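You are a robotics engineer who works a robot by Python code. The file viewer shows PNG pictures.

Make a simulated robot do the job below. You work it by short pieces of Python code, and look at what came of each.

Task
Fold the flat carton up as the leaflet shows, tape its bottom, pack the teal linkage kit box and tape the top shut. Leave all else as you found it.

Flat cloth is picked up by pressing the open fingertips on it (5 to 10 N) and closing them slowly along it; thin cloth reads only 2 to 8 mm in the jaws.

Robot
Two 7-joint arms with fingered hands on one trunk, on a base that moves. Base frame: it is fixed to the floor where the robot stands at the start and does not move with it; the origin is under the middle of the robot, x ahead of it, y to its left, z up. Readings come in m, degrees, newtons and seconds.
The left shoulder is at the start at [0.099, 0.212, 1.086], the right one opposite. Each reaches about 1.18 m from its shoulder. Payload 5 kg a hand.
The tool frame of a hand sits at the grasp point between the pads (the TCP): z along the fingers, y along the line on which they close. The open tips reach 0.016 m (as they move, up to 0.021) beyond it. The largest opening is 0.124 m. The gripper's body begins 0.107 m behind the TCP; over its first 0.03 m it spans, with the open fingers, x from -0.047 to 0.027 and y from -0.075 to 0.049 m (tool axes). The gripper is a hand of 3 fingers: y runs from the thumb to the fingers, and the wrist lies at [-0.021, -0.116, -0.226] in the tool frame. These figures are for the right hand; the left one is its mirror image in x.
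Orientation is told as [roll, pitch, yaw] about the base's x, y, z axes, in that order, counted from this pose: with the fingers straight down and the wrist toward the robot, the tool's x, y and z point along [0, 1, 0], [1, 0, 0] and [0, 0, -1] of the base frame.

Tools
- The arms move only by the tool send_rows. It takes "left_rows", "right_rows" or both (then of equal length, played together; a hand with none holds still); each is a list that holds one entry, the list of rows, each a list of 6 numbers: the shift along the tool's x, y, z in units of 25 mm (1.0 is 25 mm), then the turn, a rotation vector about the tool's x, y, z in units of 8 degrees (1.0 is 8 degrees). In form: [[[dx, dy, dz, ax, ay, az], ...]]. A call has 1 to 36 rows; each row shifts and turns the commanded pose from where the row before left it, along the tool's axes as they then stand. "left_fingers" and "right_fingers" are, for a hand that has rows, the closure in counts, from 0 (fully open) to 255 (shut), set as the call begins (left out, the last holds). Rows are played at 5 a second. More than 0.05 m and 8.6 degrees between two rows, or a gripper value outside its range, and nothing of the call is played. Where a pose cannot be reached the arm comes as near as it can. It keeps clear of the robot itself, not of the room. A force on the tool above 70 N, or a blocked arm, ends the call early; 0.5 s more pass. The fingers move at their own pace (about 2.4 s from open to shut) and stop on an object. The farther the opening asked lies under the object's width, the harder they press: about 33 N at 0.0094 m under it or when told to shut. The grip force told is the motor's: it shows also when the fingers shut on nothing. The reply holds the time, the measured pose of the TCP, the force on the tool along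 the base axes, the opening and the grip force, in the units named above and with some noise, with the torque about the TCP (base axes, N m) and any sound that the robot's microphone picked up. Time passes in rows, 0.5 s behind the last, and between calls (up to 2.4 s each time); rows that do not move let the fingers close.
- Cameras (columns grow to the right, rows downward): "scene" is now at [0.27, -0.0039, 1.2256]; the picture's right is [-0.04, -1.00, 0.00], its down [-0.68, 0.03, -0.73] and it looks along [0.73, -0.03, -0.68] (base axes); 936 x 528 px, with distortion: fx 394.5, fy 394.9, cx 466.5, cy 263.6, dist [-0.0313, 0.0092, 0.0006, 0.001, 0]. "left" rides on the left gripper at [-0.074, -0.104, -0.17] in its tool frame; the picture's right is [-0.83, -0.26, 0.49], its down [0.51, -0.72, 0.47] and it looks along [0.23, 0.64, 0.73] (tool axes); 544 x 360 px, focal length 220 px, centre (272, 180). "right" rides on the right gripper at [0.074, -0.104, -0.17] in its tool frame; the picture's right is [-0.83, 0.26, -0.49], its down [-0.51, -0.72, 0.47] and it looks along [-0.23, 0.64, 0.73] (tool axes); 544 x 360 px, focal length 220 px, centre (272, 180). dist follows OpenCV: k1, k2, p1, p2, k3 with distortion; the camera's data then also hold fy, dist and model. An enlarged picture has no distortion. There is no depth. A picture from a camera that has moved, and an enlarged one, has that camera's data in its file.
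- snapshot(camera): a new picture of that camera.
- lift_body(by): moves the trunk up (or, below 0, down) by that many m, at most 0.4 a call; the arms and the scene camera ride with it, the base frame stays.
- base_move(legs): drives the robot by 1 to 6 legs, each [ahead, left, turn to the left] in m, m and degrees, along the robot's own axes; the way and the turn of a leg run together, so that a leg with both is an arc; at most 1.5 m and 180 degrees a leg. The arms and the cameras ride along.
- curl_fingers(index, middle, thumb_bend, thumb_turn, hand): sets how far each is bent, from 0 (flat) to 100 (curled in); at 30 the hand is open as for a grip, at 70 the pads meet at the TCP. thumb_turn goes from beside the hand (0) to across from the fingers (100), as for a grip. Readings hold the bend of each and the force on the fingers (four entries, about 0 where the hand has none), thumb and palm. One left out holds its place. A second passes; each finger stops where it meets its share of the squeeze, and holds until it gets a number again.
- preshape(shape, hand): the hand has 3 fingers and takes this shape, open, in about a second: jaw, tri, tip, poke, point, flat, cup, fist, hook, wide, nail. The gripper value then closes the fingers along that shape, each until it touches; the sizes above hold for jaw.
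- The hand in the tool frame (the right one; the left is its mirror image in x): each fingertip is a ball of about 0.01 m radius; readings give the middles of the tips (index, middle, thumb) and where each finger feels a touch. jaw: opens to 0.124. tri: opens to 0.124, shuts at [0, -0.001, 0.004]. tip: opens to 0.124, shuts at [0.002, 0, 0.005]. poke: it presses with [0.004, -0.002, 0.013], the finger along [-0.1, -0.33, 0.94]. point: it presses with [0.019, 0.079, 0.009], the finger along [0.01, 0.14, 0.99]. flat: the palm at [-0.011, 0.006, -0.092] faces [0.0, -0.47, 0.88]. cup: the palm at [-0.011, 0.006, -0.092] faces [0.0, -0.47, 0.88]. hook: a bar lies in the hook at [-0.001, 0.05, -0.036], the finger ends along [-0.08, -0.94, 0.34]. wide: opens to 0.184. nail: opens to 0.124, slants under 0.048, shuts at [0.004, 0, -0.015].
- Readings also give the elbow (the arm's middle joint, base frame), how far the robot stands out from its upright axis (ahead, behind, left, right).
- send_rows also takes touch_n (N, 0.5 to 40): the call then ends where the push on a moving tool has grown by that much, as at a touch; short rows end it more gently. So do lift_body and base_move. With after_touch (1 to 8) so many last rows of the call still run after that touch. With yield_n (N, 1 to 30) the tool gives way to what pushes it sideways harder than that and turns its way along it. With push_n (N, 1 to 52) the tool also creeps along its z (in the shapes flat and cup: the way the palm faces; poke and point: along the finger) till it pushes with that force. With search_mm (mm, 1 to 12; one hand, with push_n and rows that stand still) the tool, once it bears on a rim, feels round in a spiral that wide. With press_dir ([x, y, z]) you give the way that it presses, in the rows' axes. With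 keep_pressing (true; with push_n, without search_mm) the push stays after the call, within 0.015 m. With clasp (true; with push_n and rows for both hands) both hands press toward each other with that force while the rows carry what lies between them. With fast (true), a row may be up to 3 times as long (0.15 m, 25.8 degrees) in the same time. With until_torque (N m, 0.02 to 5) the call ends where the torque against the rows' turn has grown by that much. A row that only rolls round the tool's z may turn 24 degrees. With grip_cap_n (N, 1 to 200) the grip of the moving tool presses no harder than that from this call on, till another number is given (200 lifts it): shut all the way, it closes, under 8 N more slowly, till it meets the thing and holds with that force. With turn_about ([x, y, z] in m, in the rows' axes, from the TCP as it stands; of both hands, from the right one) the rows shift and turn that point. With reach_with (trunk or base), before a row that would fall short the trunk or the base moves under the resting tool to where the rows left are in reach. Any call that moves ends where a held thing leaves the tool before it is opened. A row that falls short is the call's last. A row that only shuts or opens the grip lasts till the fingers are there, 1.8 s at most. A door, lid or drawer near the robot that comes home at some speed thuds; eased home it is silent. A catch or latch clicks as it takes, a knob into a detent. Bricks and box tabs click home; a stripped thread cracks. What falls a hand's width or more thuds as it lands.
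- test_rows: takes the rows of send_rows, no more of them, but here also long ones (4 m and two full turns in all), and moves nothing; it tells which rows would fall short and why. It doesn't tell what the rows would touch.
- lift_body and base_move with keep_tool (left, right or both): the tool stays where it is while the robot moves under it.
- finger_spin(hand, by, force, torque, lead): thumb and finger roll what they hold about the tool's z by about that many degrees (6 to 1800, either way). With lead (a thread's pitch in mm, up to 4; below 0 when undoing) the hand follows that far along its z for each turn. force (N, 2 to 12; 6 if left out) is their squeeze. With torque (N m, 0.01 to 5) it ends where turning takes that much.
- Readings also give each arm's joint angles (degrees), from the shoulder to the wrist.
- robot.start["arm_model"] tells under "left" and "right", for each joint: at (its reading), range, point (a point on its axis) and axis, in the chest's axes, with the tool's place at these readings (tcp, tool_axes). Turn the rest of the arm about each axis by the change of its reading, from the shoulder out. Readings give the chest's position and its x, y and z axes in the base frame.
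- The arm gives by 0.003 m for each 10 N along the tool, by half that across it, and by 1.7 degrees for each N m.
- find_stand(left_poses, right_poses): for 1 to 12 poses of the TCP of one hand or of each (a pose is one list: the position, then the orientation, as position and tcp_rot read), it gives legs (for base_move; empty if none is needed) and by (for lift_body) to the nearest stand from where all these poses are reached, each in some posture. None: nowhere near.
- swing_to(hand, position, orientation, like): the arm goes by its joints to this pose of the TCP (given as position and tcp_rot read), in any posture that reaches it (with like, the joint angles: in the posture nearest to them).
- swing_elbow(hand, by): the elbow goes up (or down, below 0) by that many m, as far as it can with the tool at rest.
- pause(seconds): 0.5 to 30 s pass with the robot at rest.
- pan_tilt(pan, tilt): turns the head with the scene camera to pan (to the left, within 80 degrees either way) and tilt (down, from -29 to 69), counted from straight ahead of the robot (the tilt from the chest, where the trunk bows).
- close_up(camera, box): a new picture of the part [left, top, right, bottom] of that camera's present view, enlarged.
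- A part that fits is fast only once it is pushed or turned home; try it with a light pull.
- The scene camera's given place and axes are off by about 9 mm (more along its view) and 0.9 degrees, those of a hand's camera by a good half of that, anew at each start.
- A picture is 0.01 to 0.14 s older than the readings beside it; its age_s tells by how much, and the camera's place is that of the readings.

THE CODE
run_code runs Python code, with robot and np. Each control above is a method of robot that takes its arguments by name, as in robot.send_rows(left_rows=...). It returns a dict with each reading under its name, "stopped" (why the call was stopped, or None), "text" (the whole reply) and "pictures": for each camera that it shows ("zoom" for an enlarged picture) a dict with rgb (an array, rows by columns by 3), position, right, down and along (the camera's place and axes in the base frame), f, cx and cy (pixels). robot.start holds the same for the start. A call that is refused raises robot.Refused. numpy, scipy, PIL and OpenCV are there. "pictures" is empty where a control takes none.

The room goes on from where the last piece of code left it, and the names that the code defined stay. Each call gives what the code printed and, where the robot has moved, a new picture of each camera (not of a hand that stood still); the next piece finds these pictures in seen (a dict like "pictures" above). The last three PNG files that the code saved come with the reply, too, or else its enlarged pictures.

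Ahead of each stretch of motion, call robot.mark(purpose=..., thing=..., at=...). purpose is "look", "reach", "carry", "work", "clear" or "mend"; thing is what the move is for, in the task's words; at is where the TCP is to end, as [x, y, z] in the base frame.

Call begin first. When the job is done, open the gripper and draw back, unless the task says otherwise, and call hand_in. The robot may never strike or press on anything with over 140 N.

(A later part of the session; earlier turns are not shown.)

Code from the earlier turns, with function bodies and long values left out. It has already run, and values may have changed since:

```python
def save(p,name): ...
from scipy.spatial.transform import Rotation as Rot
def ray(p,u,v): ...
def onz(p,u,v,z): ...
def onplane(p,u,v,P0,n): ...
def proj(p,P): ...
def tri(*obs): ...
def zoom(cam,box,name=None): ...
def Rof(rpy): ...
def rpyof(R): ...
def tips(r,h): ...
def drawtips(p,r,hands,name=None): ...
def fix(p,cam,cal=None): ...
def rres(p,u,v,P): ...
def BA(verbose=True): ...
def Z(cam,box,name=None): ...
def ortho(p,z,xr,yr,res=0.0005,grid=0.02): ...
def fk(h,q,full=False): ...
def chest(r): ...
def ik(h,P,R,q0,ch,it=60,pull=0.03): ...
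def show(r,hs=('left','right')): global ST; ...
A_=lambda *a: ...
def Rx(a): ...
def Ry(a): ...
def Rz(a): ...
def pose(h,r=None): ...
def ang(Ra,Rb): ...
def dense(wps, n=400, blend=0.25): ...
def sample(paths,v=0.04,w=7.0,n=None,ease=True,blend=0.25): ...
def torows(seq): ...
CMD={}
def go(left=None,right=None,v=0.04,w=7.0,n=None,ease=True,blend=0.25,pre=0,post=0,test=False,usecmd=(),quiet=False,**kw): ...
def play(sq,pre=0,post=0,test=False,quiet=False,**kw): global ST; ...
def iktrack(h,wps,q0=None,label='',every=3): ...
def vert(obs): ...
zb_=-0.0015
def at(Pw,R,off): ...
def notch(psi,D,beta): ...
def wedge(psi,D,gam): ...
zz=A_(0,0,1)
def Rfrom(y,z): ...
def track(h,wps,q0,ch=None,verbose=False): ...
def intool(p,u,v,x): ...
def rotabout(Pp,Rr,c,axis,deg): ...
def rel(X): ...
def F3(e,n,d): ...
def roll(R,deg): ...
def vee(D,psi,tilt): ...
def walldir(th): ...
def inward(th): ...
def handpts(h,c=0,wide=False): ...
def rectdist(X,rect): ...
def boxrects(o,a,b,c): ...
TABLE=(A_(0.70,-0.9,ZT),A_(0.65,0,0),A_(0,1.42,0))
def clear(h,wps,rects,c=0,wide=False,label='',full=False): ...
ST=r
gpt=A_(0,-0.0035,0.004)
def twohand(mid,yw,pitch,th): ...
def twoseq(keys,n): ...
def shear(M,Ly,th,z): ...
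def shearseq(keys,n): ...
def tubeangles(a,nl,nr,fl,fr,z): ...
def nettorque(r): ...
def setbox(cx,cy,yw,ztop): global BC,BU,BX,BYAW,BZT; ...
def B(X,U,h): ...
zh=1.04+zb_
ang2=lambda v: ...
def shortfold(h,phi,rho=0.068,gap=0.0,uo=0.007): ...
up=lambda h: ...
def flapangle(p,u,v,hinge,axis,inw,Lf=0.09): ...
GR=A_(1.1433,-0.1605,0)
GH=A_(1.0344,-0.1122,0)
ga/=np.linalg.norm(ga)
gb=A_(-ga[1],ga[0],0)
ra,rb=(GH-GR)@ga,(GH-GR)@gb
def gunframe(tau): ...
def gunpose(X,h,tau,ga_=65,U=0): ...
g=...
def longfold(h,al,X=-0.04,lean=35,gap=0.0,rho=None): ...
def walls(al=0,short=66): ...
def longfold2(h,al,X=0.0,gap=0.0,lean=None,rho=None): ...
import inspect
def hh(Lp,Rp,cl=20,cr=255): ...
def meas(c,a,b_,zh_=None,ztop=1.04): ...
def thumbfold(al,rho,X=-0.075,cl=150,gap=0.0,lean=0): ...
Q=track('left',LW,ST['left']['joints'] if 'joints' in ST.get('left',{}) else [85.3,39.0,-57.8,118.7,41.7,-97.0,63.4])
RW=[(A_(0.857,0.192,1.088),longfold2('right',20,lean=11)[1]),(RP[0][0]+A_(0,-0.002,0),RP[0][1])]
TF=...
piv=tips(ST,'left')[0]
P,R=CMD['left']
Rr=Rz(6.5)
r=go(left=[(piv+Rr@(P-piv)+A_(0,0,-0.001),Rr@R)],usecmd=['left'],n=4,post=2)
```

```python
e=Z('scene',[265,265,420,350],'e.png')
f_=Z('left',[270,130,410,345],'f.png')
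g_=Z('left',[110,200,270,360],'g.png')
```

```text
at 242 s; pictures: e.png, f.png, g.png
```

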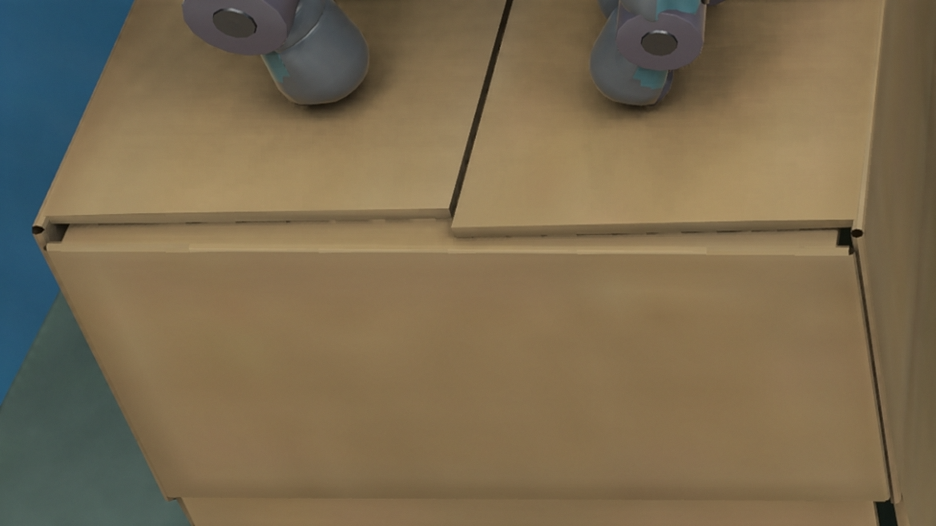

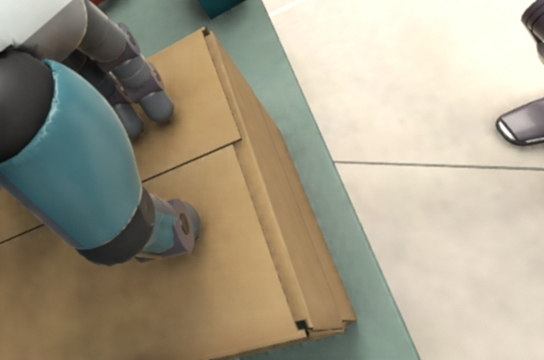

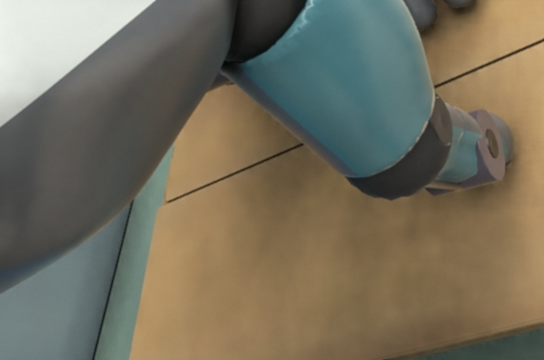

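```python
piv=tips(ST,'left')[2]
P,R=CMD['left'];Rr=Rz(6.0)
Pr,Rr_=CMD['right']
r=go(left=[(piv+Rr@(P-piv),Rr@R)],right=[(Pr+A_(0.009,0,0),Rr_)],usecmd=['left','right'],n=4,post=2)
print(tips(r,'left'))
e=Z('scene',[265,265,420,350],'e.png')
```

```text
6 rows
t 244.0 stopped: None
left [0.7755, 0.3139, 1.059] [0.1, -0.6, -79.2] F [0.5, 1.4, 15.9] M [-0.18, 0.15, -0.07] w 0.0527 g 0.0 ff [11.2, 0.0, 0.0, 0.0, 5.1, 0.0] q [78.7, 50.1, -46.3, 114.6, 91.8, -78.4, -24.2] elb [0.5029, 0.7436, 1.1214]
right [0.8607, 0.2597, 1.0596] [0.3, -12.1, 89.1] F [-4.7, -2.6, 11.7] M [-0.03, 0.14, -0.01] w 0.0 g 33.1 ff [0.0, 0.1, 0.0, 0.0, 0.0, 0.1] q [84.3, 26.1, -52.6, 94.6, 91.2, -72.1, -33.0] elb [0.6189, -0.2152, 1.0887]
left_mean force : [-0.09, 1.41, 15.79]
left_touch : [[-0.0126, 0.0382, 0.016], None, [-0.0077, -0.0415, 0.0157]]
right_mean force : [-4.16, -2.38, 12.21]
left joints allow a turn about the tool's z of : [160.0, -170.0]
right joints allow a turn about the tool's z of : [190.0, -150.0]
[[0.7739 0.2768 1.0544]
 [0.7983 0.2822 1.0551]
 [0.7664 0.3511 1.055 ]]
at 244 s; pictures: scene, right, left, e.png
```

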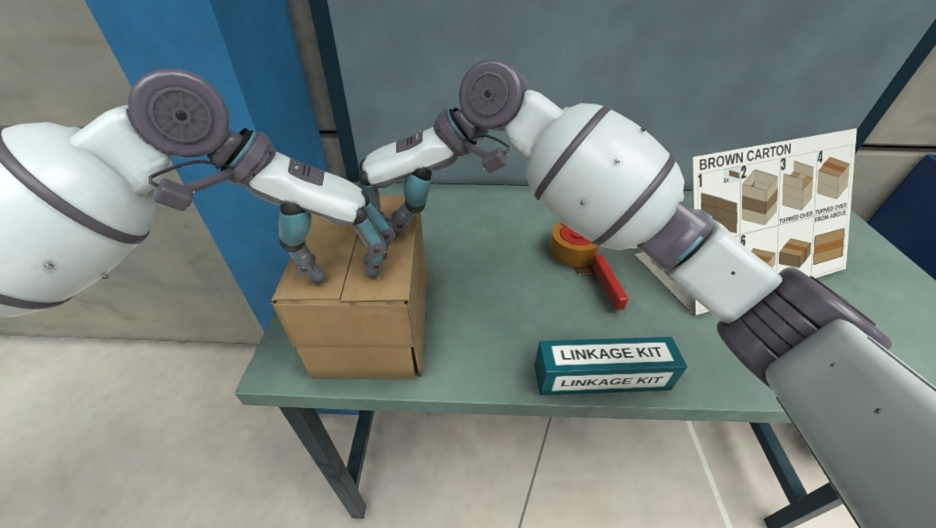

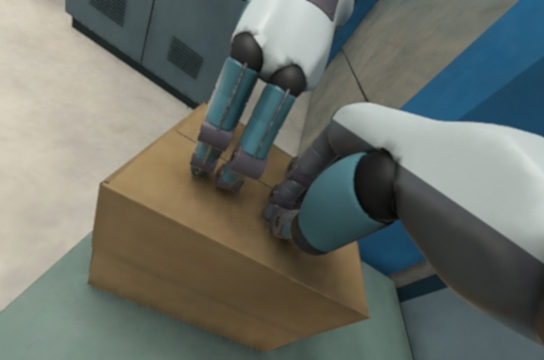

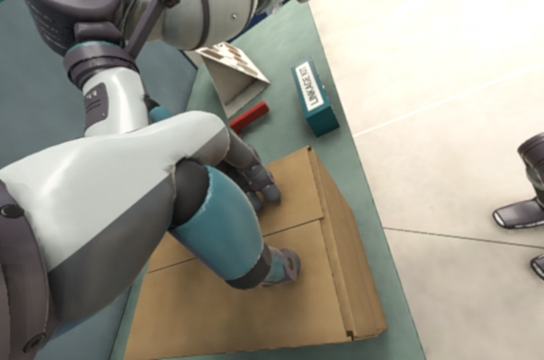

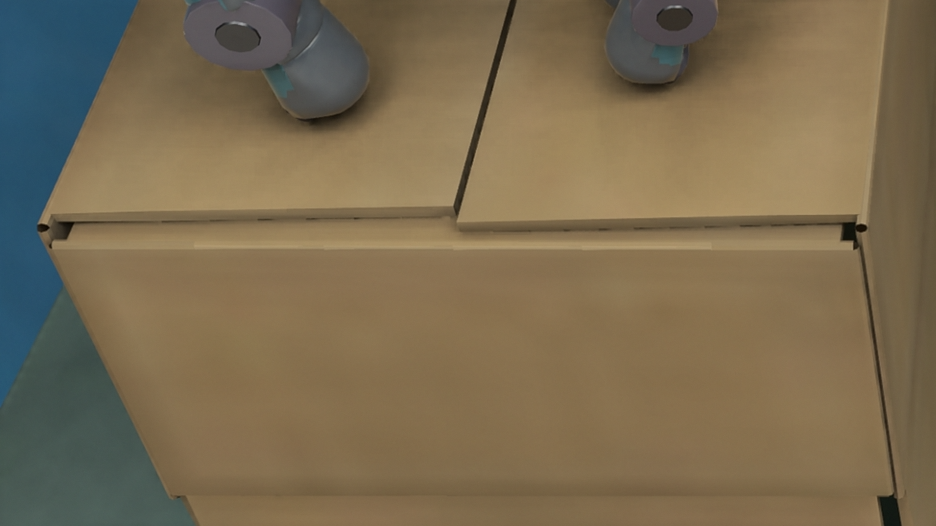

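```python
print(GR,GH,ga,gb,ra,rb); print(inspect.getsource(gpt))
g=np.radians(65);yg=np.cos(g)*ga+np.sin(g)*gb
RG=Rfrom(yg,-zz);PG=GR+ra*ga+rb*gb;PG=A_(PG[0],PG[1],0.876)+0.002*RG[:,0]
print(PG,rpyof(RG))
Pr,Rr_=pose('right')
RW=[(Pr+A_(0.005,-0.015,0.035),Rr_),(A_(0.93,0.10,1.10),Rof([0,-6,82])),(PG+A_(0,0,0.13),RG),(PG+A_(0,0,0.075),RG)]
print([hh(pose('left'),p,cl=150,cr=150)[0] for p in sample({'right':[(Pr,Rr_)]+RW},v=0.02)['right']][:10])
Q=track('right',[(Pr,Rr_)]+RW+[(PG,RG)],ST['right_joint angles'])
print(Q[-1])
pts=fk('right',Q[-1],full=True);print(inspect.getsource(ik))
```

```text
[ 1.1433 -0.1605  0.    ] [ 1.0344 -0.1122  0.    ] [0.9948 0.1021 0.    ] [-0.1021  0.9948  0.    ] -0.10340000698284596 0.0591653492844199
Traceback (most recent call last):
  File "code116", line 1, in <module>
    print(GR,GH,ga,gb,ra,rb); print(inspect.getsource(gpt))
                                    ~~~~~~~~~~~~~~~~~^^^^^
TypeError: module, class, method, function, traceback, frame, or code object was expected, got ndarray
at 244 s; pictures: none, as the robot has not moved
```

```python
g=np.radians(65);yg=np.cos(g)*ga+np.sin(g)*gb
RG=Rfrom(yg,-zz);PG=GR+ra*ga+rb*gb;PG=A_(PG[0],PG[1],0.876)+0.002*RG[:,0]
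print(PG,rpyof(RG))
Pr,Rr_=pose('right')
RW=[(Pr+A_(0.005,-0.015,0.035),Rr_),(A_(0.93,0.10,1.10),Rof([0,-6,82])),(PG+A_(0,0,0.13),RG),(PG+A_(0,0,0.075),RG)]
print([hh(pose('left'),p,cl=150,cr=150)[0] for p in sample({'right':[(Pr,Rr_)]+RW},v=0.02)['right']][:10])
Q=track('right',[(Pr,Rr_)]+RW+[(PG,RG)],ST['right_joint angles'])
print(Q[-1])
q,e,a,pts=ik('right',PG,RG,Q[-1],chest(ST));print(np.round(pts,3))
s=robot.snapshot(camera='scene')
```

```text
[ 1.0325 -0.1115  0.876 ] [ 0.      0.     70.8596]
[np.float64(0.0167), np.float64(0.0168), np.float64(0.0204), np.float64(0.0252), np.float64(0.0356), np.float64(0.0497), np.float64(0.0629), np.float64(0.0768), np.float64(0.0925), np.float64(0.1093)]
right err 0.000 margin [ 75.  51.  89.  49.  63.  36. 109.] q0 [ 87.  28. -57.  95.  94. -69. -33.] qN [ 85.  38. -56.  58.  96. -72. -63.] elb [ 0.62 -0.23  1.11] [ 0.58 -0.3   1.11]
[ 84.5147  37.6586 -56.2894  57.839   95.5617 -71.5314 -62.6355]
[[ 0.218  0.052  1.285]
 [ 0.218 -0.031  1.285]
 [ 0.318 -0.118  1.228]
 [ 0.577 -0.296  1.106]
 [ 0.722 -0.295  1.093]
 [ 1.015 -0.228  1.102]
 [ 1.026 -0.197  1.058]]
at 244 s; pictures: none, as the robot has not moved
```

```python
L_=Z('scene',[620,110,880,330],'l.png')
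S_=Z('scene',[440,40,800,340],'s.png')
q=np.array(ST['right_joint angles']);p,r_,pts,axs=fk('right',q,True);cp,cR=chest(ST);W=pts@cR.T+cp;print(W.round(3))
for w in W[3:]: print(proj(S_,w).round(0), ((w-S_['position'])@S_['along']).round(3))
print(S_['f'])
```

```text
[[ 0.218  0.052  1.285]
 [ 0.218 -0.031  1.285]
 [ 0.332 -0.094  1.223]
 [ 0.617 -0.216  1.092]
 [ 0.723 -0.124  1.134]
 [ 0.882  0.1    1.255]
 [ 0.883  0.142  1.219]]
[770. 512.] 0.434
[581. 359.] 0.479
[252. 105.] 0.506
[196. 153.] 0.529
677.5
at 244 s; pictures: l.png, s.png
```

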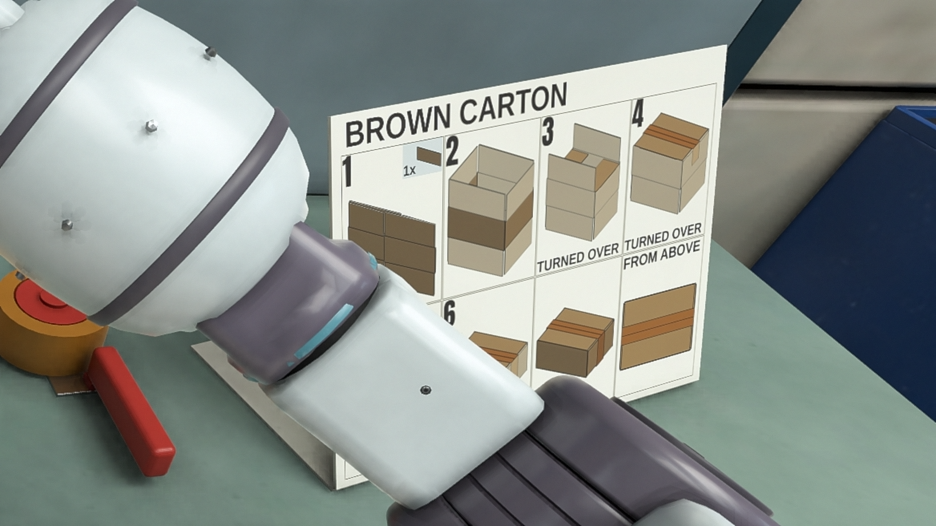

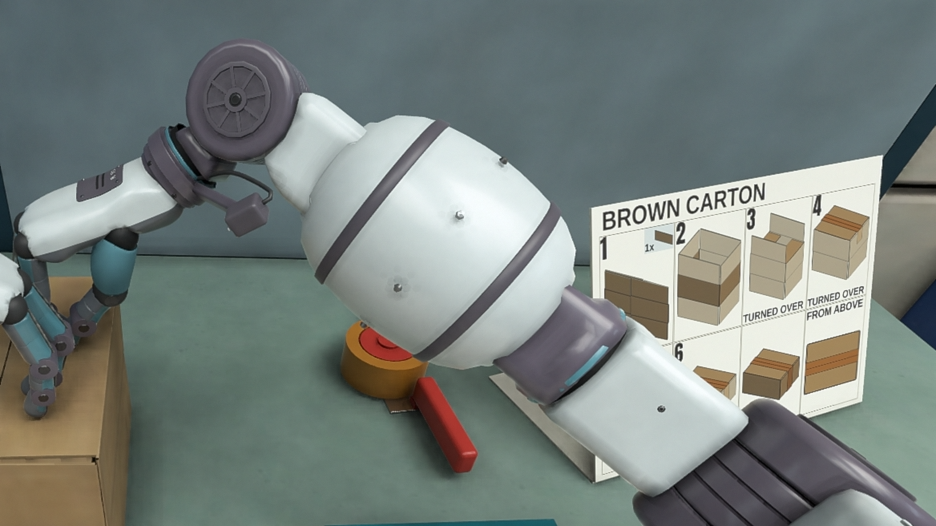

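```python
bl=onz(L_,337,489,0.8485);br=onz(L_,700,381,0.8485);e1=(br-bl)/np.linalg.norm(br-bl)
def rayplane(p,u,v,P0,n):
    o,d=ray(p,u,v);return o+d*((P0-o)@n)/(d@n)
tl=rayplane(L_,330,116,bl,e1);tr=rayplane(L_,727,45,br,e1)
print(bl,br,tl,tr,onz(L_,192,347,0.8485))
LEAF=[(bl,br-bl,tl-bl)]
def armpts(h,q,ch=None):
    cp,cR=ch or chest(ST);p,r_,pts,axs=fk(h,q,True);W=pts@cR.T+cp
    X=[W[4]+(W[5]-W[4])*t for t in (0,0.25,0.45,0.6,0.85,1)]+[W[3],(W[3]+W[4])/2,(W[2]+W[3])/2]
    return np.array(X),np.array([0.055,0.08,0.092,0.082,0.045,0.06,0.075,0.06,0.07])
def armclear(h,Q,rects,ch=None):
    out=[]
    for q in Q:
        X,rr=armpts(h,q,ch);d=np.min([rectdist(X,r_)-rr for r_ in rects],0);out.append((int(d.min()*1000),int(d.argmin())))
    return out
for gg in (65,55,45,35):
    g=np.radians(gg);Rg=Rfrom(np.cos(g)*ga+np.sin(g)*gb,-zz)
    Q=track('right',[(Pr,Rr_),RW[0],RW[1],(PG+A_(0,0,0.13),Rg),(PG,Rg)],ST['right_joint angles'])
    print(gg,min(armclear('right',Q,LEAF)),armclear('right',Q[-1:],LEAF))
```

```text
[ 0.842  -0.3124  0.8485] [ 0.9573 -0.7187  0.8485] [ 0.9899 -0.2705  1.11  ] [ 1.1047 -0.6769  1.1105] [ 1.0229 -0.256   0.8485]
right err 0.000 margin [ 75.  51.  89.  49.  63.  36. 109.] q0 [ 87.  28. -57.  95.  94. -69. -33.] qN [ 85.  38. -56.  58.  96. -72. -63.] elb [ 0.62 -0.23  1.11] [ 0.58 -0.3   1.11]
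65 (-10, 5) [(-10, 5)]
right err 0.000 margin [ 76.  51.  89.  49.  64.  39. 122.] q0 [ 87.  28. -57.  95.  94. -69. -33.] qN [ 83.  40. -56.  64.  92. -66. -50.] elb [ 0.62 -0.23  1.11] [ 0.56 -0.32  1.11]
55 (-11, 5) [(-11, 5)]
right err 0.000 margin [ 76.  51.  88.  49.  65.  39. 134.] q0 [ 87.  28. -57.  95.  94. -69. -33.] qN [ 82.  42. -57.  69.  86. -60. -37.] elb [ 0.62 -0.23  1.11] [ 0.55 -0.33  1.11]
45 (-2, 5) [(-2, 5)]
right err 0.000 margin [ 76.  51.  87.  49.  65.  40. 134.] q0 [ 87.  28. -57.  95.  94. -69. -33.] qN [ 81.  44. -59.  73.  80. -56. -22.] elb [ 0.62 -0.23  1.11] [ 0.54 -0.34  1.11]
35 (13, 5) [(13, 5)]
at 244 s; pictures: none, as the robot has not moved
```

```python
G0=A_(GR[0],GR[1],0.879);RG0=np.stack([ga,gb,zz],1)
def grasp(gg=65,tilt=25,z=0.879):
    g=np.radians(gg);y=np.cos(g)*ga+np.sin(g)*gb;R=Rfrom(y,-zz);x=R[:,0];t=np.radians(tilt)
    R=Rfrom(y,-np.cos(t)*zz-np.sin(t)*x)
    C=A_(GH[0],GH[1],z-0.004)
    return at(C,R,A_(-0.002,0,0.004)),R
def setgrip(P,R,G=G0,RG=RG0):
    global prel,Rrel
    prel=RG.T@(P-G);Rrel=RG.T@R
def gp(X,h,tau,U=0):
    a_,b_=gunframe(tau);Rg=np.stack([a_,b_,-BU],1)
    return (B(X,U,h)+Rg@prel,Rg@Rrel)
setbox(0.858,0.3125,-0.6,1.04)
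for gg,tilt in ((65,20),(65,28),(60,25),(58,30)):
    PG,RG=grasp(gg,tilt);setgrip(PG,RG)
    Q=track('right',[(Pr,Rr_),RW[0],RW[1],(PG+A_(-0.01,0,0.12),RG),(PG,RG)],ST['right_joint angles'])
    print(gg,tilt,rpyof(RG).round(0),min(armclear('right',Q,LEAF)),armclear('right',Q[-1:],LEAF))
    TP=[(PG,RG),(PG+A_(-0.02,0.02,0.2),RG),gp(0.19,0.03,-25),gp(0.143,-0.055,-25),gp(0.143,0,-15),gp(0.13,0.017,0),gp(0,0.017,20),gp(-0.13,0.017,35),gp(-0.143,0,62),gp(-0.143,-0.06,62)]
    Q2=track('right',TP,Q[-1]);print('  ',min(armclear('right',Q2,LEAF)))
```

```text
Traceback (most recent call last):
  File "code120", line 15, in <module>
    PG,RG=grasp(gg,tilt);setgrip(PG,RG)
                         ~~~~~~~^^^^^^^
  File "code120", line 9, in setgrip
    prel=RG.T@(P-G);Rrel=RG.T@R
               ~^~
ValueError: setting an array element with a sequence. The requested array has an inhomogeneous shape after 2 dimensions. The detected shape was (2, 3) + inhomogeneous part.
at 244 s; pictures: none, as the robot has not moved
```

```python
def grasp(gg=65,tilt=25,z=0.879):
    g=np.radians(gg);y=np.cos(g)*ga+np.sin(g)*gb;R=Rfrom(y,-zz);x=R[:,0];t=np.radians(tilt)
    R=Rfrom(y,-np.cos(t)*zz-np.sin(t)*x)
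    return at(A_(GH[0],GH[1],z-0.004),R,A_(-0.002,0,0.004))
for gg,tilt in ((65,20),(65,28),(60,25),(58,30)):
    PG,RG=grasp(gg,tilt);setgrip(PG,RG)
    Q=track('right',[(Pr,Rr_),RW[0],RW[1],(PG+A_(-0.01,0,0.12),RG),(PG,RG)],ST['right_joint angles'])
    print(gg,tilt,np.round(rpyof(RG)),min(armclear('right',Q,LEAF)),armclear('right',Q[-1:],LEAF))
    TP=[(PG,RG),(PG+A_(-0.02,0.02,0.2),RG),gp(0.19,0.03,-25),gp(0.143,-0.055,-25),gp(0.143,0,-15),gp(0.13,0.017,0),gp(0,0.017,20),gp(-0.13,0.017,35),gp(-0.143,0,62),gp(-0.143,-0.06,62)]
    Q2=track('right',TP,Q[-1]);print('  ',min(armclear('right',Q2,LEAF)))
```

```text
right err 0.000 margin [ 76.  51.  90.  49.  65.  39. 113.] q0 [ 87.  28. -57.  95.  94. -69. -33.] qN [ 78.  46. -56.  77.  84. -54. -59.] elb [ 0.62 -0.23  1.11] [ 0.52 -0.35  1.1 ]
65 20 [-20.   0.  71.] (22, 5) [(22, 5)]
right err 0.000 margin [64. 25. 86.  1. 71. 39. 73.] q0 [ 77.  45. -53.  77.  82. -55. -59.] qN [ 33.  30. -44. 138.  -1. -25.  78.] elb [ 0.52 -0.35  1.09] [ 0.32 -0.25  0.87]
   (22, 5)
right err 0.000 margin [ 76.  51.  90.  49.  65.  39. 115.] q0 [ 87.  28. -57.  95.  94. -69. -33.] qN [ 76.  48. -57.  83.  77. -47. -57.] elb [ 0.62 -0.23  1.11] [ 0.5  -0.37  1.1 ]
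65 28 [-28.   0.  71.] (43, 5) [(43, 5)]
right err 0.025 margin [58. 21. 83.  0. 73. 36. 70.] q0 [ 75.  47. -54.  83.  76. -48. -58.] qN [ 38.  31. -50. 141. -10. -37.  85.] elb [ 0.5  -0.36  1.09] [ 0.35 -0.26  0.88]
   (43, 5)
right err 0.000 margin [ 76.  51.  88.  49.  65.  39. 123.] q0 [ 87.  28. -57.  95.  94. -69. -33.] qN [ 78.  48. -59.  83.  75. -47. -49.] elb [ 0.62 -0.23  1.11] [ 0.51 -0.37  1.1 ]
60 25 [-25.   0.  66.] (47, 5) [(47, 5)]
right err 0.019 margin [59. 18. 82.  0. 72. 34. 68.] q0 [ 76.  47. -56.  83.  74. -49. -50.] qN [ 38.  31. -48. 141.  -4. -37.  85.] elb [ 0.51 -0.36  1.09] [ 0.35 -0.26  0.88]
   (47, 5)
right err 0.000 margin [ 76.  51.  87.  49.  65.  39. 128.] q0 [ 87.  28. -57.  95.  94. -69. -33.] qN [ 77.  49. -60.  86.  66. -43. -43.] elb [ 0.62 -0.23  1.11] [ 0.5  -0.37  1.1 ]
58 30 [-30.   0.  64.] (66, 5) [(66, 5)]
right err 1.335 margin [ 0.  0. 79.  0. 59.  0.  0.] q0 [ 75.  49. -58.  86.  66. -44. -43.] qN [ 170.  -23.  -45.    2.   94. -115. -172.] elb [ 0.5  -0.37  1.09] [0.43 0.18 1.66]
   (66, 5)
at 244 s; pictures: none, as the robot has not moved
```

```python
PG,RG=grasp(62,20);setgrip(PG,RG)
HOV=(PG-0.075*RG[:,2]+A_(0,0,0.005),RG)
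RW=[(Pr+A_(0.005,-0.015,0.035),Rr_),(A_(0.92,0.10,1.10),Rof([-8,-6,80])),(PG-0.125*RG[:,2]+A_(0,0.01,0.01),RG),HOV]
Q=track('right',[(Pr,Rr_)]+RW+[(PG,RG)],ST['right_joint angles']);print(min(armclear('right',Q,LEAF)))
TP=[(PG,RG),(PG+A_(-0.02,0.02,0.2),RG),gp(0.19,0.03,-25),gp(0.143,-0.055,-25),gp(0.143,0,-15),gp(0.13,0.017,0),gp(0,0.017,20),gp(-0.13,0.017,35),gp(-0.143,0,58),gp(-0.143,-0.055,58)]
Q2=track('right',TP,Q[-1])
P,R=CMD['left'];piv=tips(ST,'left')[0];Rl=Rot.from_rotvec(np.radians(0.9)*R[:,0]*np.sign(np.cross(R[:,0],tips(ST,'left')[2]-piv)@(-zz))).as_matrix()
LPn=(piv+Rl@(P-piv)+A_(0,0,-0.0005),Rl@R)
robot.mark(purpose='reach',thing='tape gun',at=HOV[0].round(3).tolist())
sR=sample({'right':[pose('right')]+RW},v=0.035)['right'];sL=sample({'left':[CMD['left'],LPn]},n=3)['left'];sL=sL+[sL[-1]]*(len(sR)-len(sL))
r=play({'left':[s for s in sL[:4]],'right':sR[:4]},quiet=True)
r=play({'left':sL[3:],'right':sR[3:]},right_fingers=0)
e=Z('scene',[265,190,435,350],'e.png')
```

```text
right err 0.000 margin [ 78.  51.  89.  47.  68.  44. 118.] q0 [ 87.  28. -57.  95.  94. -69. -33.] qN [ 79.  46. -57.  78.  81. -52. -54.] elb [ 0.62 -0.23  1.11] [ 0.52 -0.36  1.1 ]
(28, 5)
right err 0.000 margin [62. 22. 85.  1. 71. 37. 71.] q0 [ 77.  45. -55.  78.  80. -54. -55.] qN [ 36.  30. -44. 139.   4. -33.  82.] elb [ 0.52 -0.35  1.09] [ 0.34 -0.25  0.87]
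13 rows
t 249.9 stopped: None
left [0.7755, 0.3129, 1.06] [0.1, -0.4, -78.9] F [-1.8, -1.9, 22.9] M [0.58, 0.26, -0.07] w 0.0521 g 0.1 ff [3.8, 0.0, 0.0, 0.0, 18.8, 0.1] q [78.6, 50.1, -46.4, 114.8, 91.6, -78.4, -23.8] elb [0.5047, 0.7436, 1.1221]
right [1.0105, -0.1009, 0.9436] [-20.2, -0.1, 67.5] F [-0.1, -0.1, -0.6] M [0.0, -0.02, -0.02] w 0.1229 g 0.1 ff [0.0, 0.0, 0.1, 0.1, 0.0, 0.0] q [76.8, 47.1, -49.1, 86.0, 76.3, -60.0, -48.4] elb [0.5143, -0.3661, 1.098]
left_touch : [[-0.0133, 0.0375, 0.0157], None, [-0.0035, -0.0418, 0.0157]]
left joints allow a turn about the tool's z of : [160.0, -170.0]
right joints allow a turn about the tool's z of : [270.0, -140.0]
at 250 s; pictures: scene, right, e.png
```

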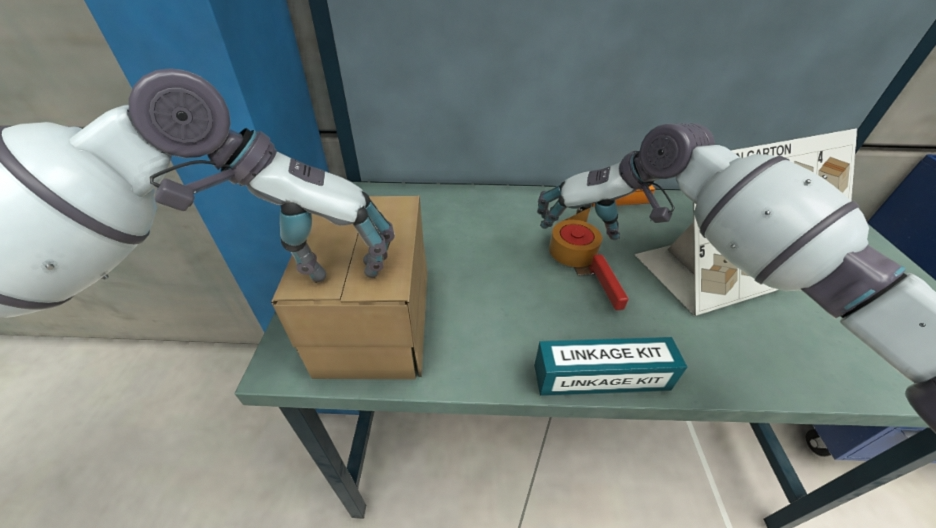

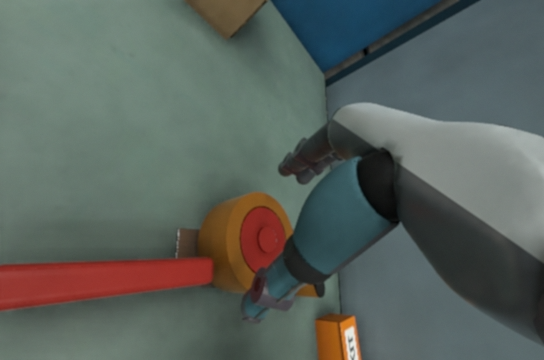

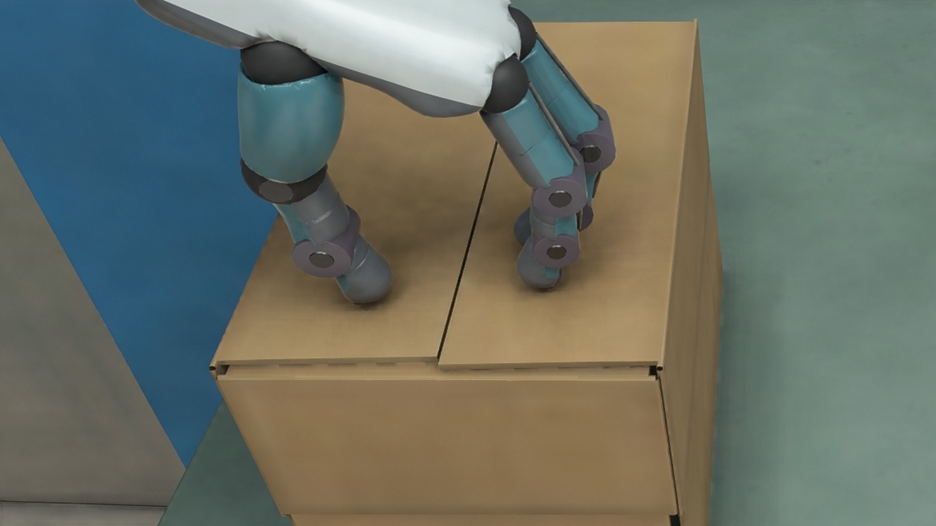

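```python
from PIL import Image,ImageDraw
def overlay(p,curves,name):
    im=Image.fromarray(p['rgb'].astype(np.uint8)).copy();dr=ImageDraw.Draw(im)
    for c_,col in curves:
        uv=[tuple(proj(p,np.array(P)+A_(0,0,zb_))) for P in c_]
        if len(uv)>1: dr.line(uv,fill=col,width=1)
        else: dr.ellipse([uv[0][0]-3,uv[0][1]-3,uv[0][0]+3,uv[0][1]+3],outline=col)
    im.save(name)
circ=lambda c_,r_,z:[A_(c_[0]+r_*np.cos(t),c_[1]+r_*np.sin(t),z) for t in np.linspace(0,2*np.pi,40)]
g1=Z('right',[150,170,350,340]);g2=Z('scene',[520,180,660,320])
cv=[(circ(GH,0.053,0.904),'lime'),(circ(GH,0.053,0.855),'cyan'),(circ(GR,0.012,0.904),'lime')]
overlay(g1,cv,'g1.png');overlay(g2,cv,'g2.png')
```

```text
at 250 s; pictures: g1.png, g2.png
```

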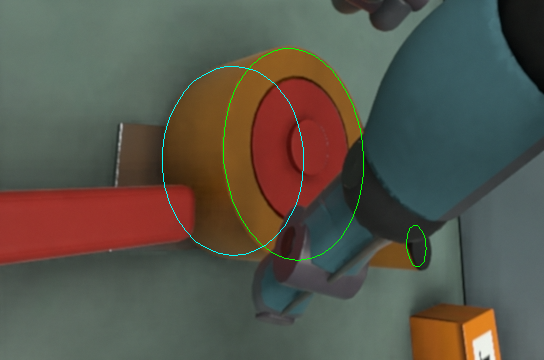

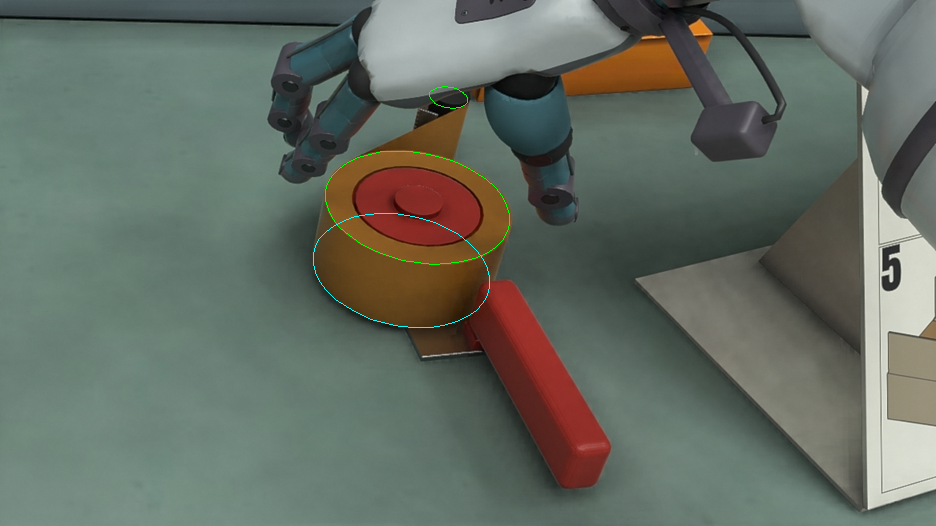

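```python
robot.mark(purpose='reach',thing='tape gun',at=PG.round(3).tolist())
r=go(right=[(PG,RG)],usecmd=['right'],v=0.02,touch_n=8)
if not r['stopped']:
    r=play({'right':[CMD['right']]},post=4,right_fingers=255)
print(tips(r,'right'),r['right_bend'])
g1=Z('right',[150,110,420,340],'g1.png');g2=Z('scene',[520,170,680,320],'g2.png')
```

```text
6 rows
t 253.7 stopped: None
right [1.0352, -0.1116, 0.8709] [-20.2, -0.1, 67.5] F [-2.0, 0.1, 3.0] M [-0.04, 0.01, -0.03] w 0.1177 g 0.1 ff [2.3, 0.1, 0.0, 0.0, 3.2, 0.0] q [74.3, 43.7, -50.3, 77.6, 77.0, -55.1, -55.4] elb [0.5215, -0.343, 1.0768]
left_touch : [[-0.0132, 0.037, 0.0153], None, [-0.0052, -0.0413, 0.016]]
right_touch : [[0.0097, 0.0437, -0.0391], None, [0.0002, -0.0519, -0.0352]]
right joints allow a turn about the tool's z of : [260.0, -140.0]
4 rows
t 255.1 stopped: None
right [1.0353, -0.1113, 0.8706] [-20.2, -0.2, 67.6] F [-1.5, -0.4, 3.3] M [0.14, -0.1, 0.02] w 0.1114 g 32.6 ff [21.1, 6.7, 0.0, 0.1, 28.4, 0.0] q [74.3, 43.7, -50.2, 77.6, 77.1, -55.1, -55.5] elb [0.5215, -0.343, 1.0768]
left_mean force : [0.59, -0.6, 21.94]
left_touch : [[-0.0142, 0.0373, 0.0165], None, [-0.0045, -0.0416, 0.0167]]
right_mean force : [-0.94, 0.08, 2.96]
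right_touch : [[0.009, 0.0454, -0.0392], [-0.0153, 0.0533, 0.0043], [0.0001, -0.0493, -0.0371]]
right joints allow a turn about the tool's z of : [260.0, -140.0]
[[ 1.0542 -0.0493  0.8617]
 [ 1.0735 -0.0625  0.8714]
 [ 1.0112 -0.1737  0.8662]] [33.0, 38.0, 34.0, 97.0]
at 255 s; pictures: scene, right, g1.png, g2.png
```

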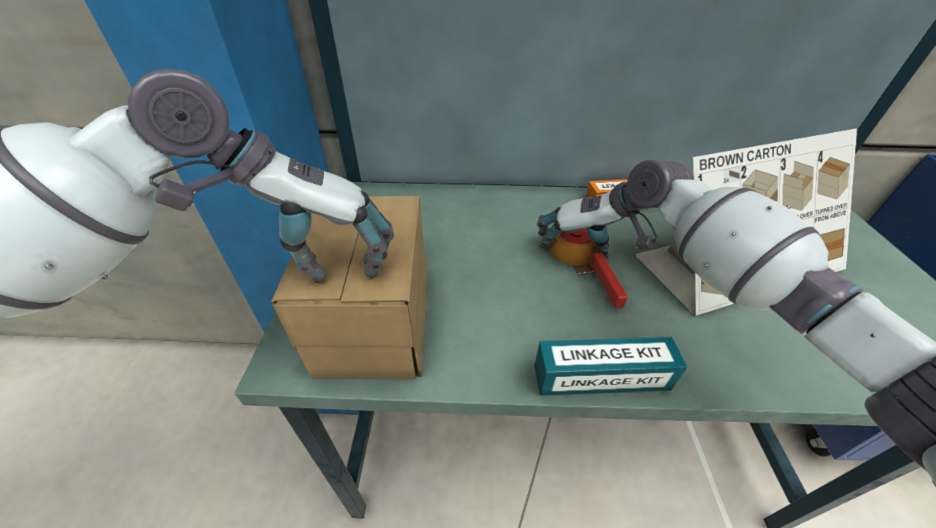

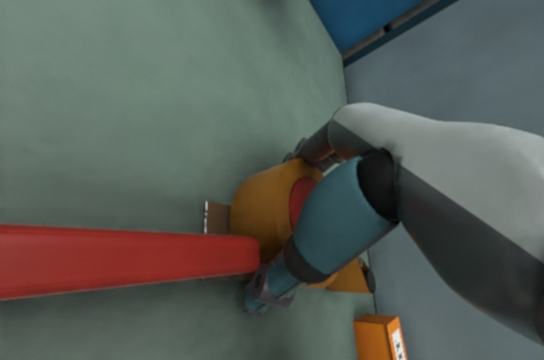

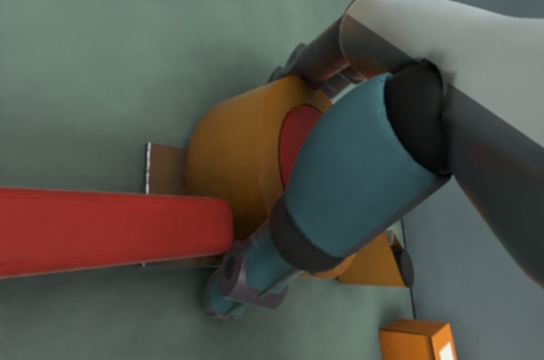

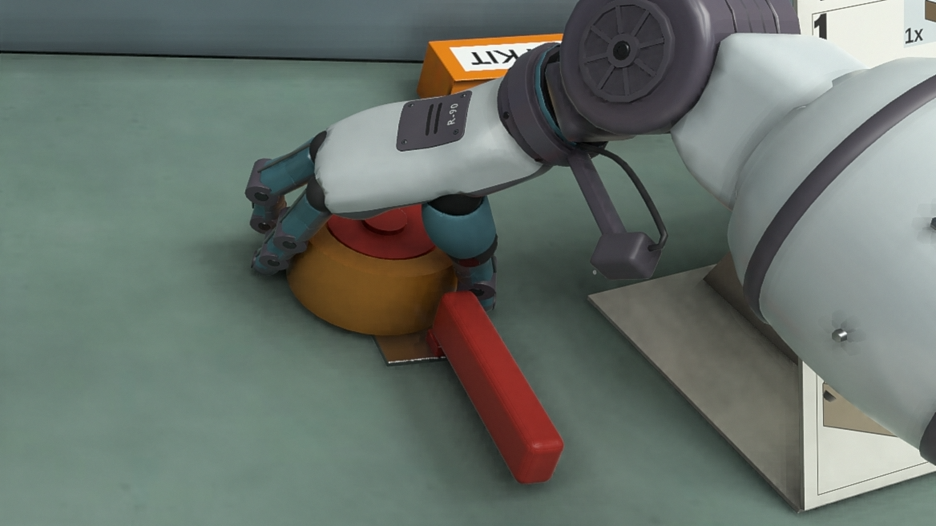

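```python
g0=Z('right',[0,0,544,360]);P0,R0=pose('right')
robot.mark(purpose='carry',thing='tape gun',at=(PG+A_(-0.005,0.01,0.06)).round(3).tolist())
r=go(right=[(PG+A_(0,0,0.03),RG),(PG+A_(-0.005,0.01,0.06),RG)],usecmd=['right'],v=0.012,post=2)
print(tips(r,'right'),r['right_bend'])
g1=Z('right',[150,110,420,340],'g1.png');g2=Z('scene',[510,130,690,320],'g2.png')
```

```text
10 rows
t 257.4 stopped: None
right [1.0296, -0.1009, 0.9298] [-20.2, -0.2, 67.6] F [0.0, 0.7, -4.6] M [0.06, -0.02, -0.02] w 0.1101 g 33.2 ff [28.2, 12.6, 0.0, 0.0, 40.1, 0.0] q [77.6, 45.2, -50.1, 82.0, 76.8, -58.9, -50.8] elb [0.525, -0.3468, 1.1019]
left_mean force : [-0.95, 0.02, 22.6]
left_touch : [[-0.0127, 0.0373, 0.0155], None, [-0.0043, -0.0407, 0.0165]]
right_mean force : [-0.31, -0.08, -4.07]
right_touch : [[0.0077, 0.0483, -0.0251], [-0.0155, 0.0531, 0.0044], [-0.0004, -0.0488, -0.0363]]
right joints allow a turn about the tool's z of : [270.0, -140.0]
[[ 1.0469 -0.0418  0.9203]
 [ 1.0678 -0.0521  0.9306]
 [ 1.0067 -0.1603  0.9259]] [35.0, 38.0, 34.0, 98.0]
at 257 s; pictures: scene, right, g1.png, g2.png
```

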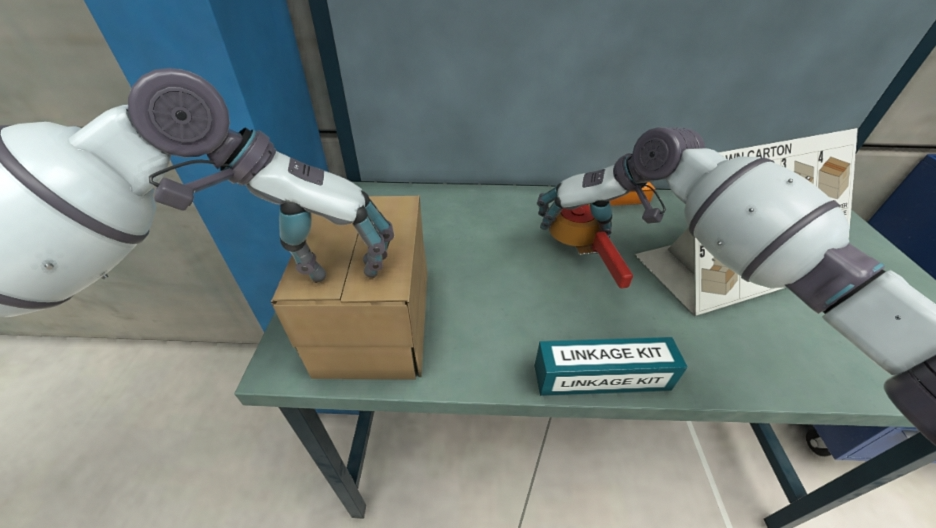

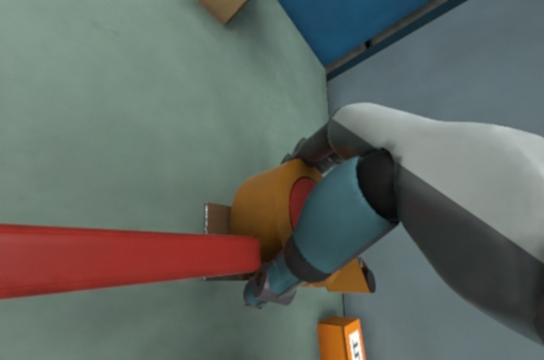

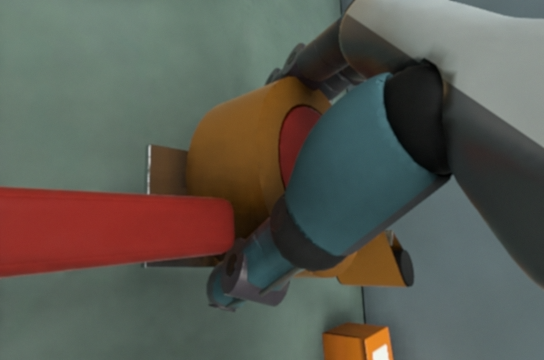

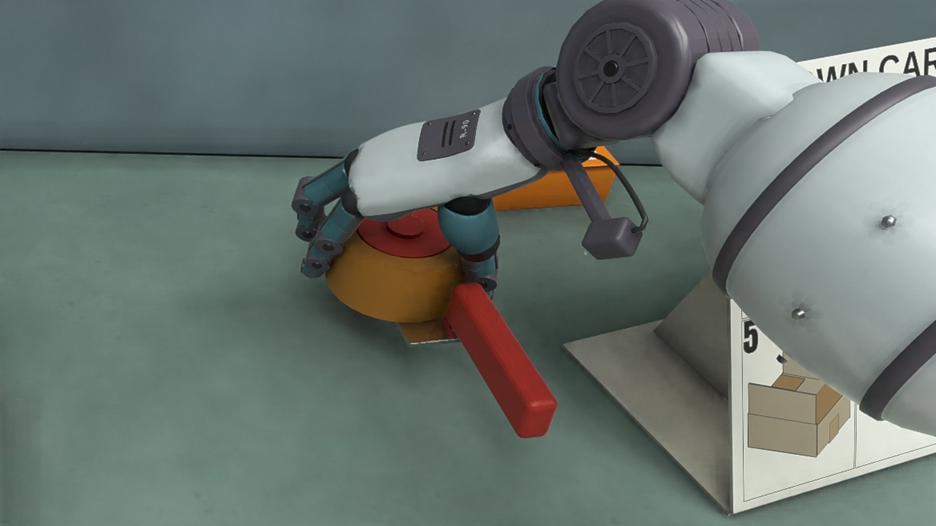

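```python
setgrip(*pose('right'),G=G0+(pose('right')[0]-P0))
e=Z('scene',[265,190,435,350])
meas(e,(213,378),(662,380));print(onz(e,696,21,zh+0.004),onz(e,439,360,zh+0.006),onz(e,497,142,zh+0.006))
GP=[(0,0,n,0.012) for n in (-0.024,0,0.024)]+[(ra+0.045*np.cos(t),rb+0.045*np.sin(t),n,0.009) for t in np.linspace(0,6.28,13)[:-1] for n in (-0.018,0.018)]+[(a,0,0,0.018) for a in np.linspace(-0.17,-0.285,6)]+[(-0.013,0.025,n,0.002) for n in (-0.025,0.025)]+[(a,b_,-0.027,0.002) for a in (-0.18,-0.09,0) for b_ in (-0.015,0.03)]
GP=np.array(GP)
def gunworld(P,R):
    Rg=R@Rrel.T;return P-Rg@prel,Rg
def gclear(wps,rects,label='',full=False,sel=slice(None)):
    out=[]
    for P,R in sample({'right':wps},v=0.015,w=4,ease=False)['right']:
        G,Rg=gunworld(P,R);X=G+GP[sel,:3]@Rg.T;d=np.min([rectdist(X,r_)-GP[sel,3] for r_ in rects],0);out.append((int(d.min()*1000),int(d.argmin())))
    print(label,' '.join('%d(%d)'%o for o in out) if full else 'min mm %d at pt %d step %d/%d'%(min(out)+(out.index(min(out)),len(out))))
setbox(0.858,0.3125,-0.6,1.04)
CART=boxrects(B(-0.1315,-0.0915,0.005),0.263*BX,0.183*BU,(0.85-1.045)*zz)
WALL=[(A_(1.33,-1,0.85),A_(0,2,0),A_(0,0,1))];PILL=boxrects(A_(1.10,0.535,0),A_(0.2,0,0),A_(0,0.2,0),A_(0,0,2));BUSH=boxrects(A_(1.16,-0.36,0.85),A_(0.1,0,0),A_(0,0.18,0),A_(0,0,0.06))
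Pn,Rn=pose('right')
W=[(Pn+A_(-0.005,0.04,0.07),Rn),(gp(0.20,0.02,-25,U=-0.10)),gp(0.185,-0.03,-25,U=-0.01),gp(0.17,-0.05,-25)]
for nm,rc in (('cart',CART),('table',TABLE),('wall',WALL),('pill',PILL),('leaf',LEAF),('bush',BUSH)):
    gclear([(Pn,Rn)]+W,rc,nm);clear('right',[(Pn,Rn)]+W,rc,c=20,label='   hand')
Q=track('right',[(Pn,Rn)]+W,ST['right_joint angles']);print(min(armclear('right',Q,LEAF)),min(armclear('right',Q,CART)))
go(right=W,v=0.035,test=True)
```

```text
w 0.1843 yaw -2.6 cen [0.8572 0.3094 1.0385]
[0.9827 0.2201 1.0425] [0.7309 0.3145 1.0445] [0.8749 0.3132 1.0445]
cart min mm 22 at pt 39 step 50/51
   hand min mm 104 at pt 10 step 50/51
Traceback (most recent call last):
  File "code126", line 19, in <module>
    gclear([(Pn,Rn)]+W,rc,nm);clear('right',[(Pn,Rn)]+W,rc,c=20,label='   hand')
    ~~~~~~^^^^^^^^^^^^^^^^^^^
  File "code126", line 11, in gclear
    G,Rg=gunworld(P,R);X=G+GP[sel,:3]@Rg.T;d=np.min([rectdist(X,r_)-GP[sel,3] for r_ in rects],0);out.append((int(d.min()*1000),int(d.argmin())))
                                                     ~~~~~~~~^^^^^^
  File "code62", line 18, in rectdist
    o,a,b=rect;w=X-o;s=np.clip(w@a/(a@a),0,1);t=np.clip(w@b/(b@b),0,1);return np.linalg.norm(w-np.outer(s,a)-np.outer(t,b),axis=1)
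                               ~^~
ValueError: matmul: Input operand 1 does not have enough dimensions (has 0, gufunc core with signature (n?,k),(k,m?)->(n?,m?) requires 1)
at 257 s; pictures: 328_zoom.png
```

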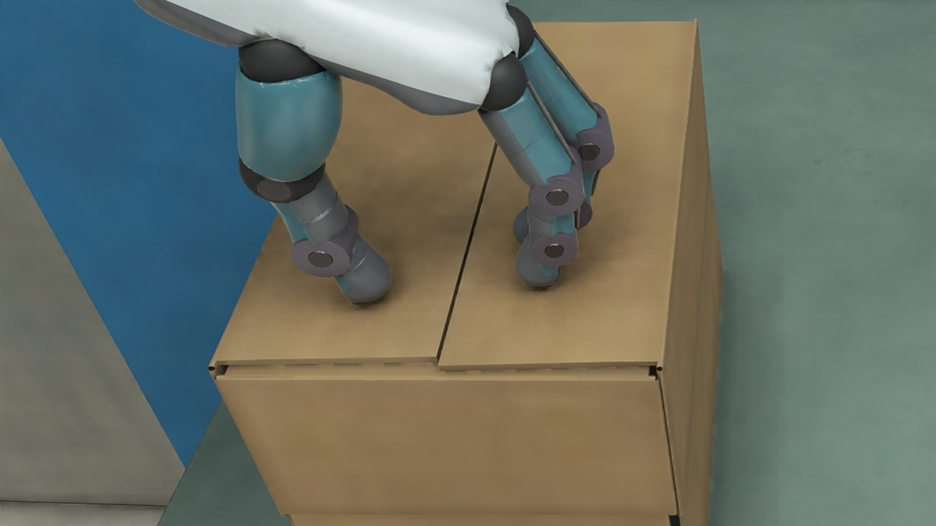

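```python
setbox(0.8572,0.3133,-0.5,1.04)
TAB=[TABLE] if np.ndim(TABLE[0])==1 else TABLE
CART=boxrects(B(-0.1315,-0.0915,0.005),0.263*BX,0.183*BU,(0.85-1.045)*zz)
W=[(Pn+A_(-0.005,0.04,0.07),Rn),(gp(0.20,0.02,-25,U=-0.10)),gp(0.185,-0.03,-25,U=-0.01),gp(0.17,-0.05,-25)]
for nm,rc in (('cart',CART),('table',TAB),('wall',WALL),('pill',PILL),('leaf',LEAF),('bush',BUSH)):
    gclear([(Pn,Rn)]+W,rc,nm);clear('right',[(Pn,Rn)]+W,rc,c=20,label='   hand')
Q=track('right',[(Pn,Rn)]+W,ST['right_joint angles']);print(min(armclear('right',Q,LEAF)),min(armclear('right',Q,CART)))
go(right=W,v=0.035,test=True)
```

```text
cart min mm 22 at pt 39 step 50/51
   hand min mm 104 at pt 10 step 50/51
table min mm 52 at pt 0 step 0/51
   hand min mm 63 at pt 0 step 0/51
wall min mm 122 at pt 11 step 41/51
   hand min mm 89 at pt 2 step 36/51
pill min mm 194 at pt 38 step 50/51
   hand min mm 199 at pt 0 step 50/51
leaf min mm 103 at pt 31 step 0/51
   hand min mm 44 at pt 21 step 0/51
bush min mm 23 at pt 39 step 0/51
   hand min mm 146 at pt 10 step 0/51
right err 0.000 margin [ 63.  26.  88.  17.  70.  33. 101.] q0 [ 78.  45. -51.  82.  77. -59. -51.] qN [ 95.   5. -48.  37.  89. -70.  71.] elb [ 0.52 -0.35  1.1 ] [ 0.68 -0.04  1.16]
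(49, 5) (126, 3)
29 rows: every row is in reach
right fingertips at the last pose, as now bent (base frame): [[1.167, 0.329, 1.011], [1.147, 0.318, 0.998], [1.086, 0.324, 1.106]]
at 257 s; pictures: scene
```

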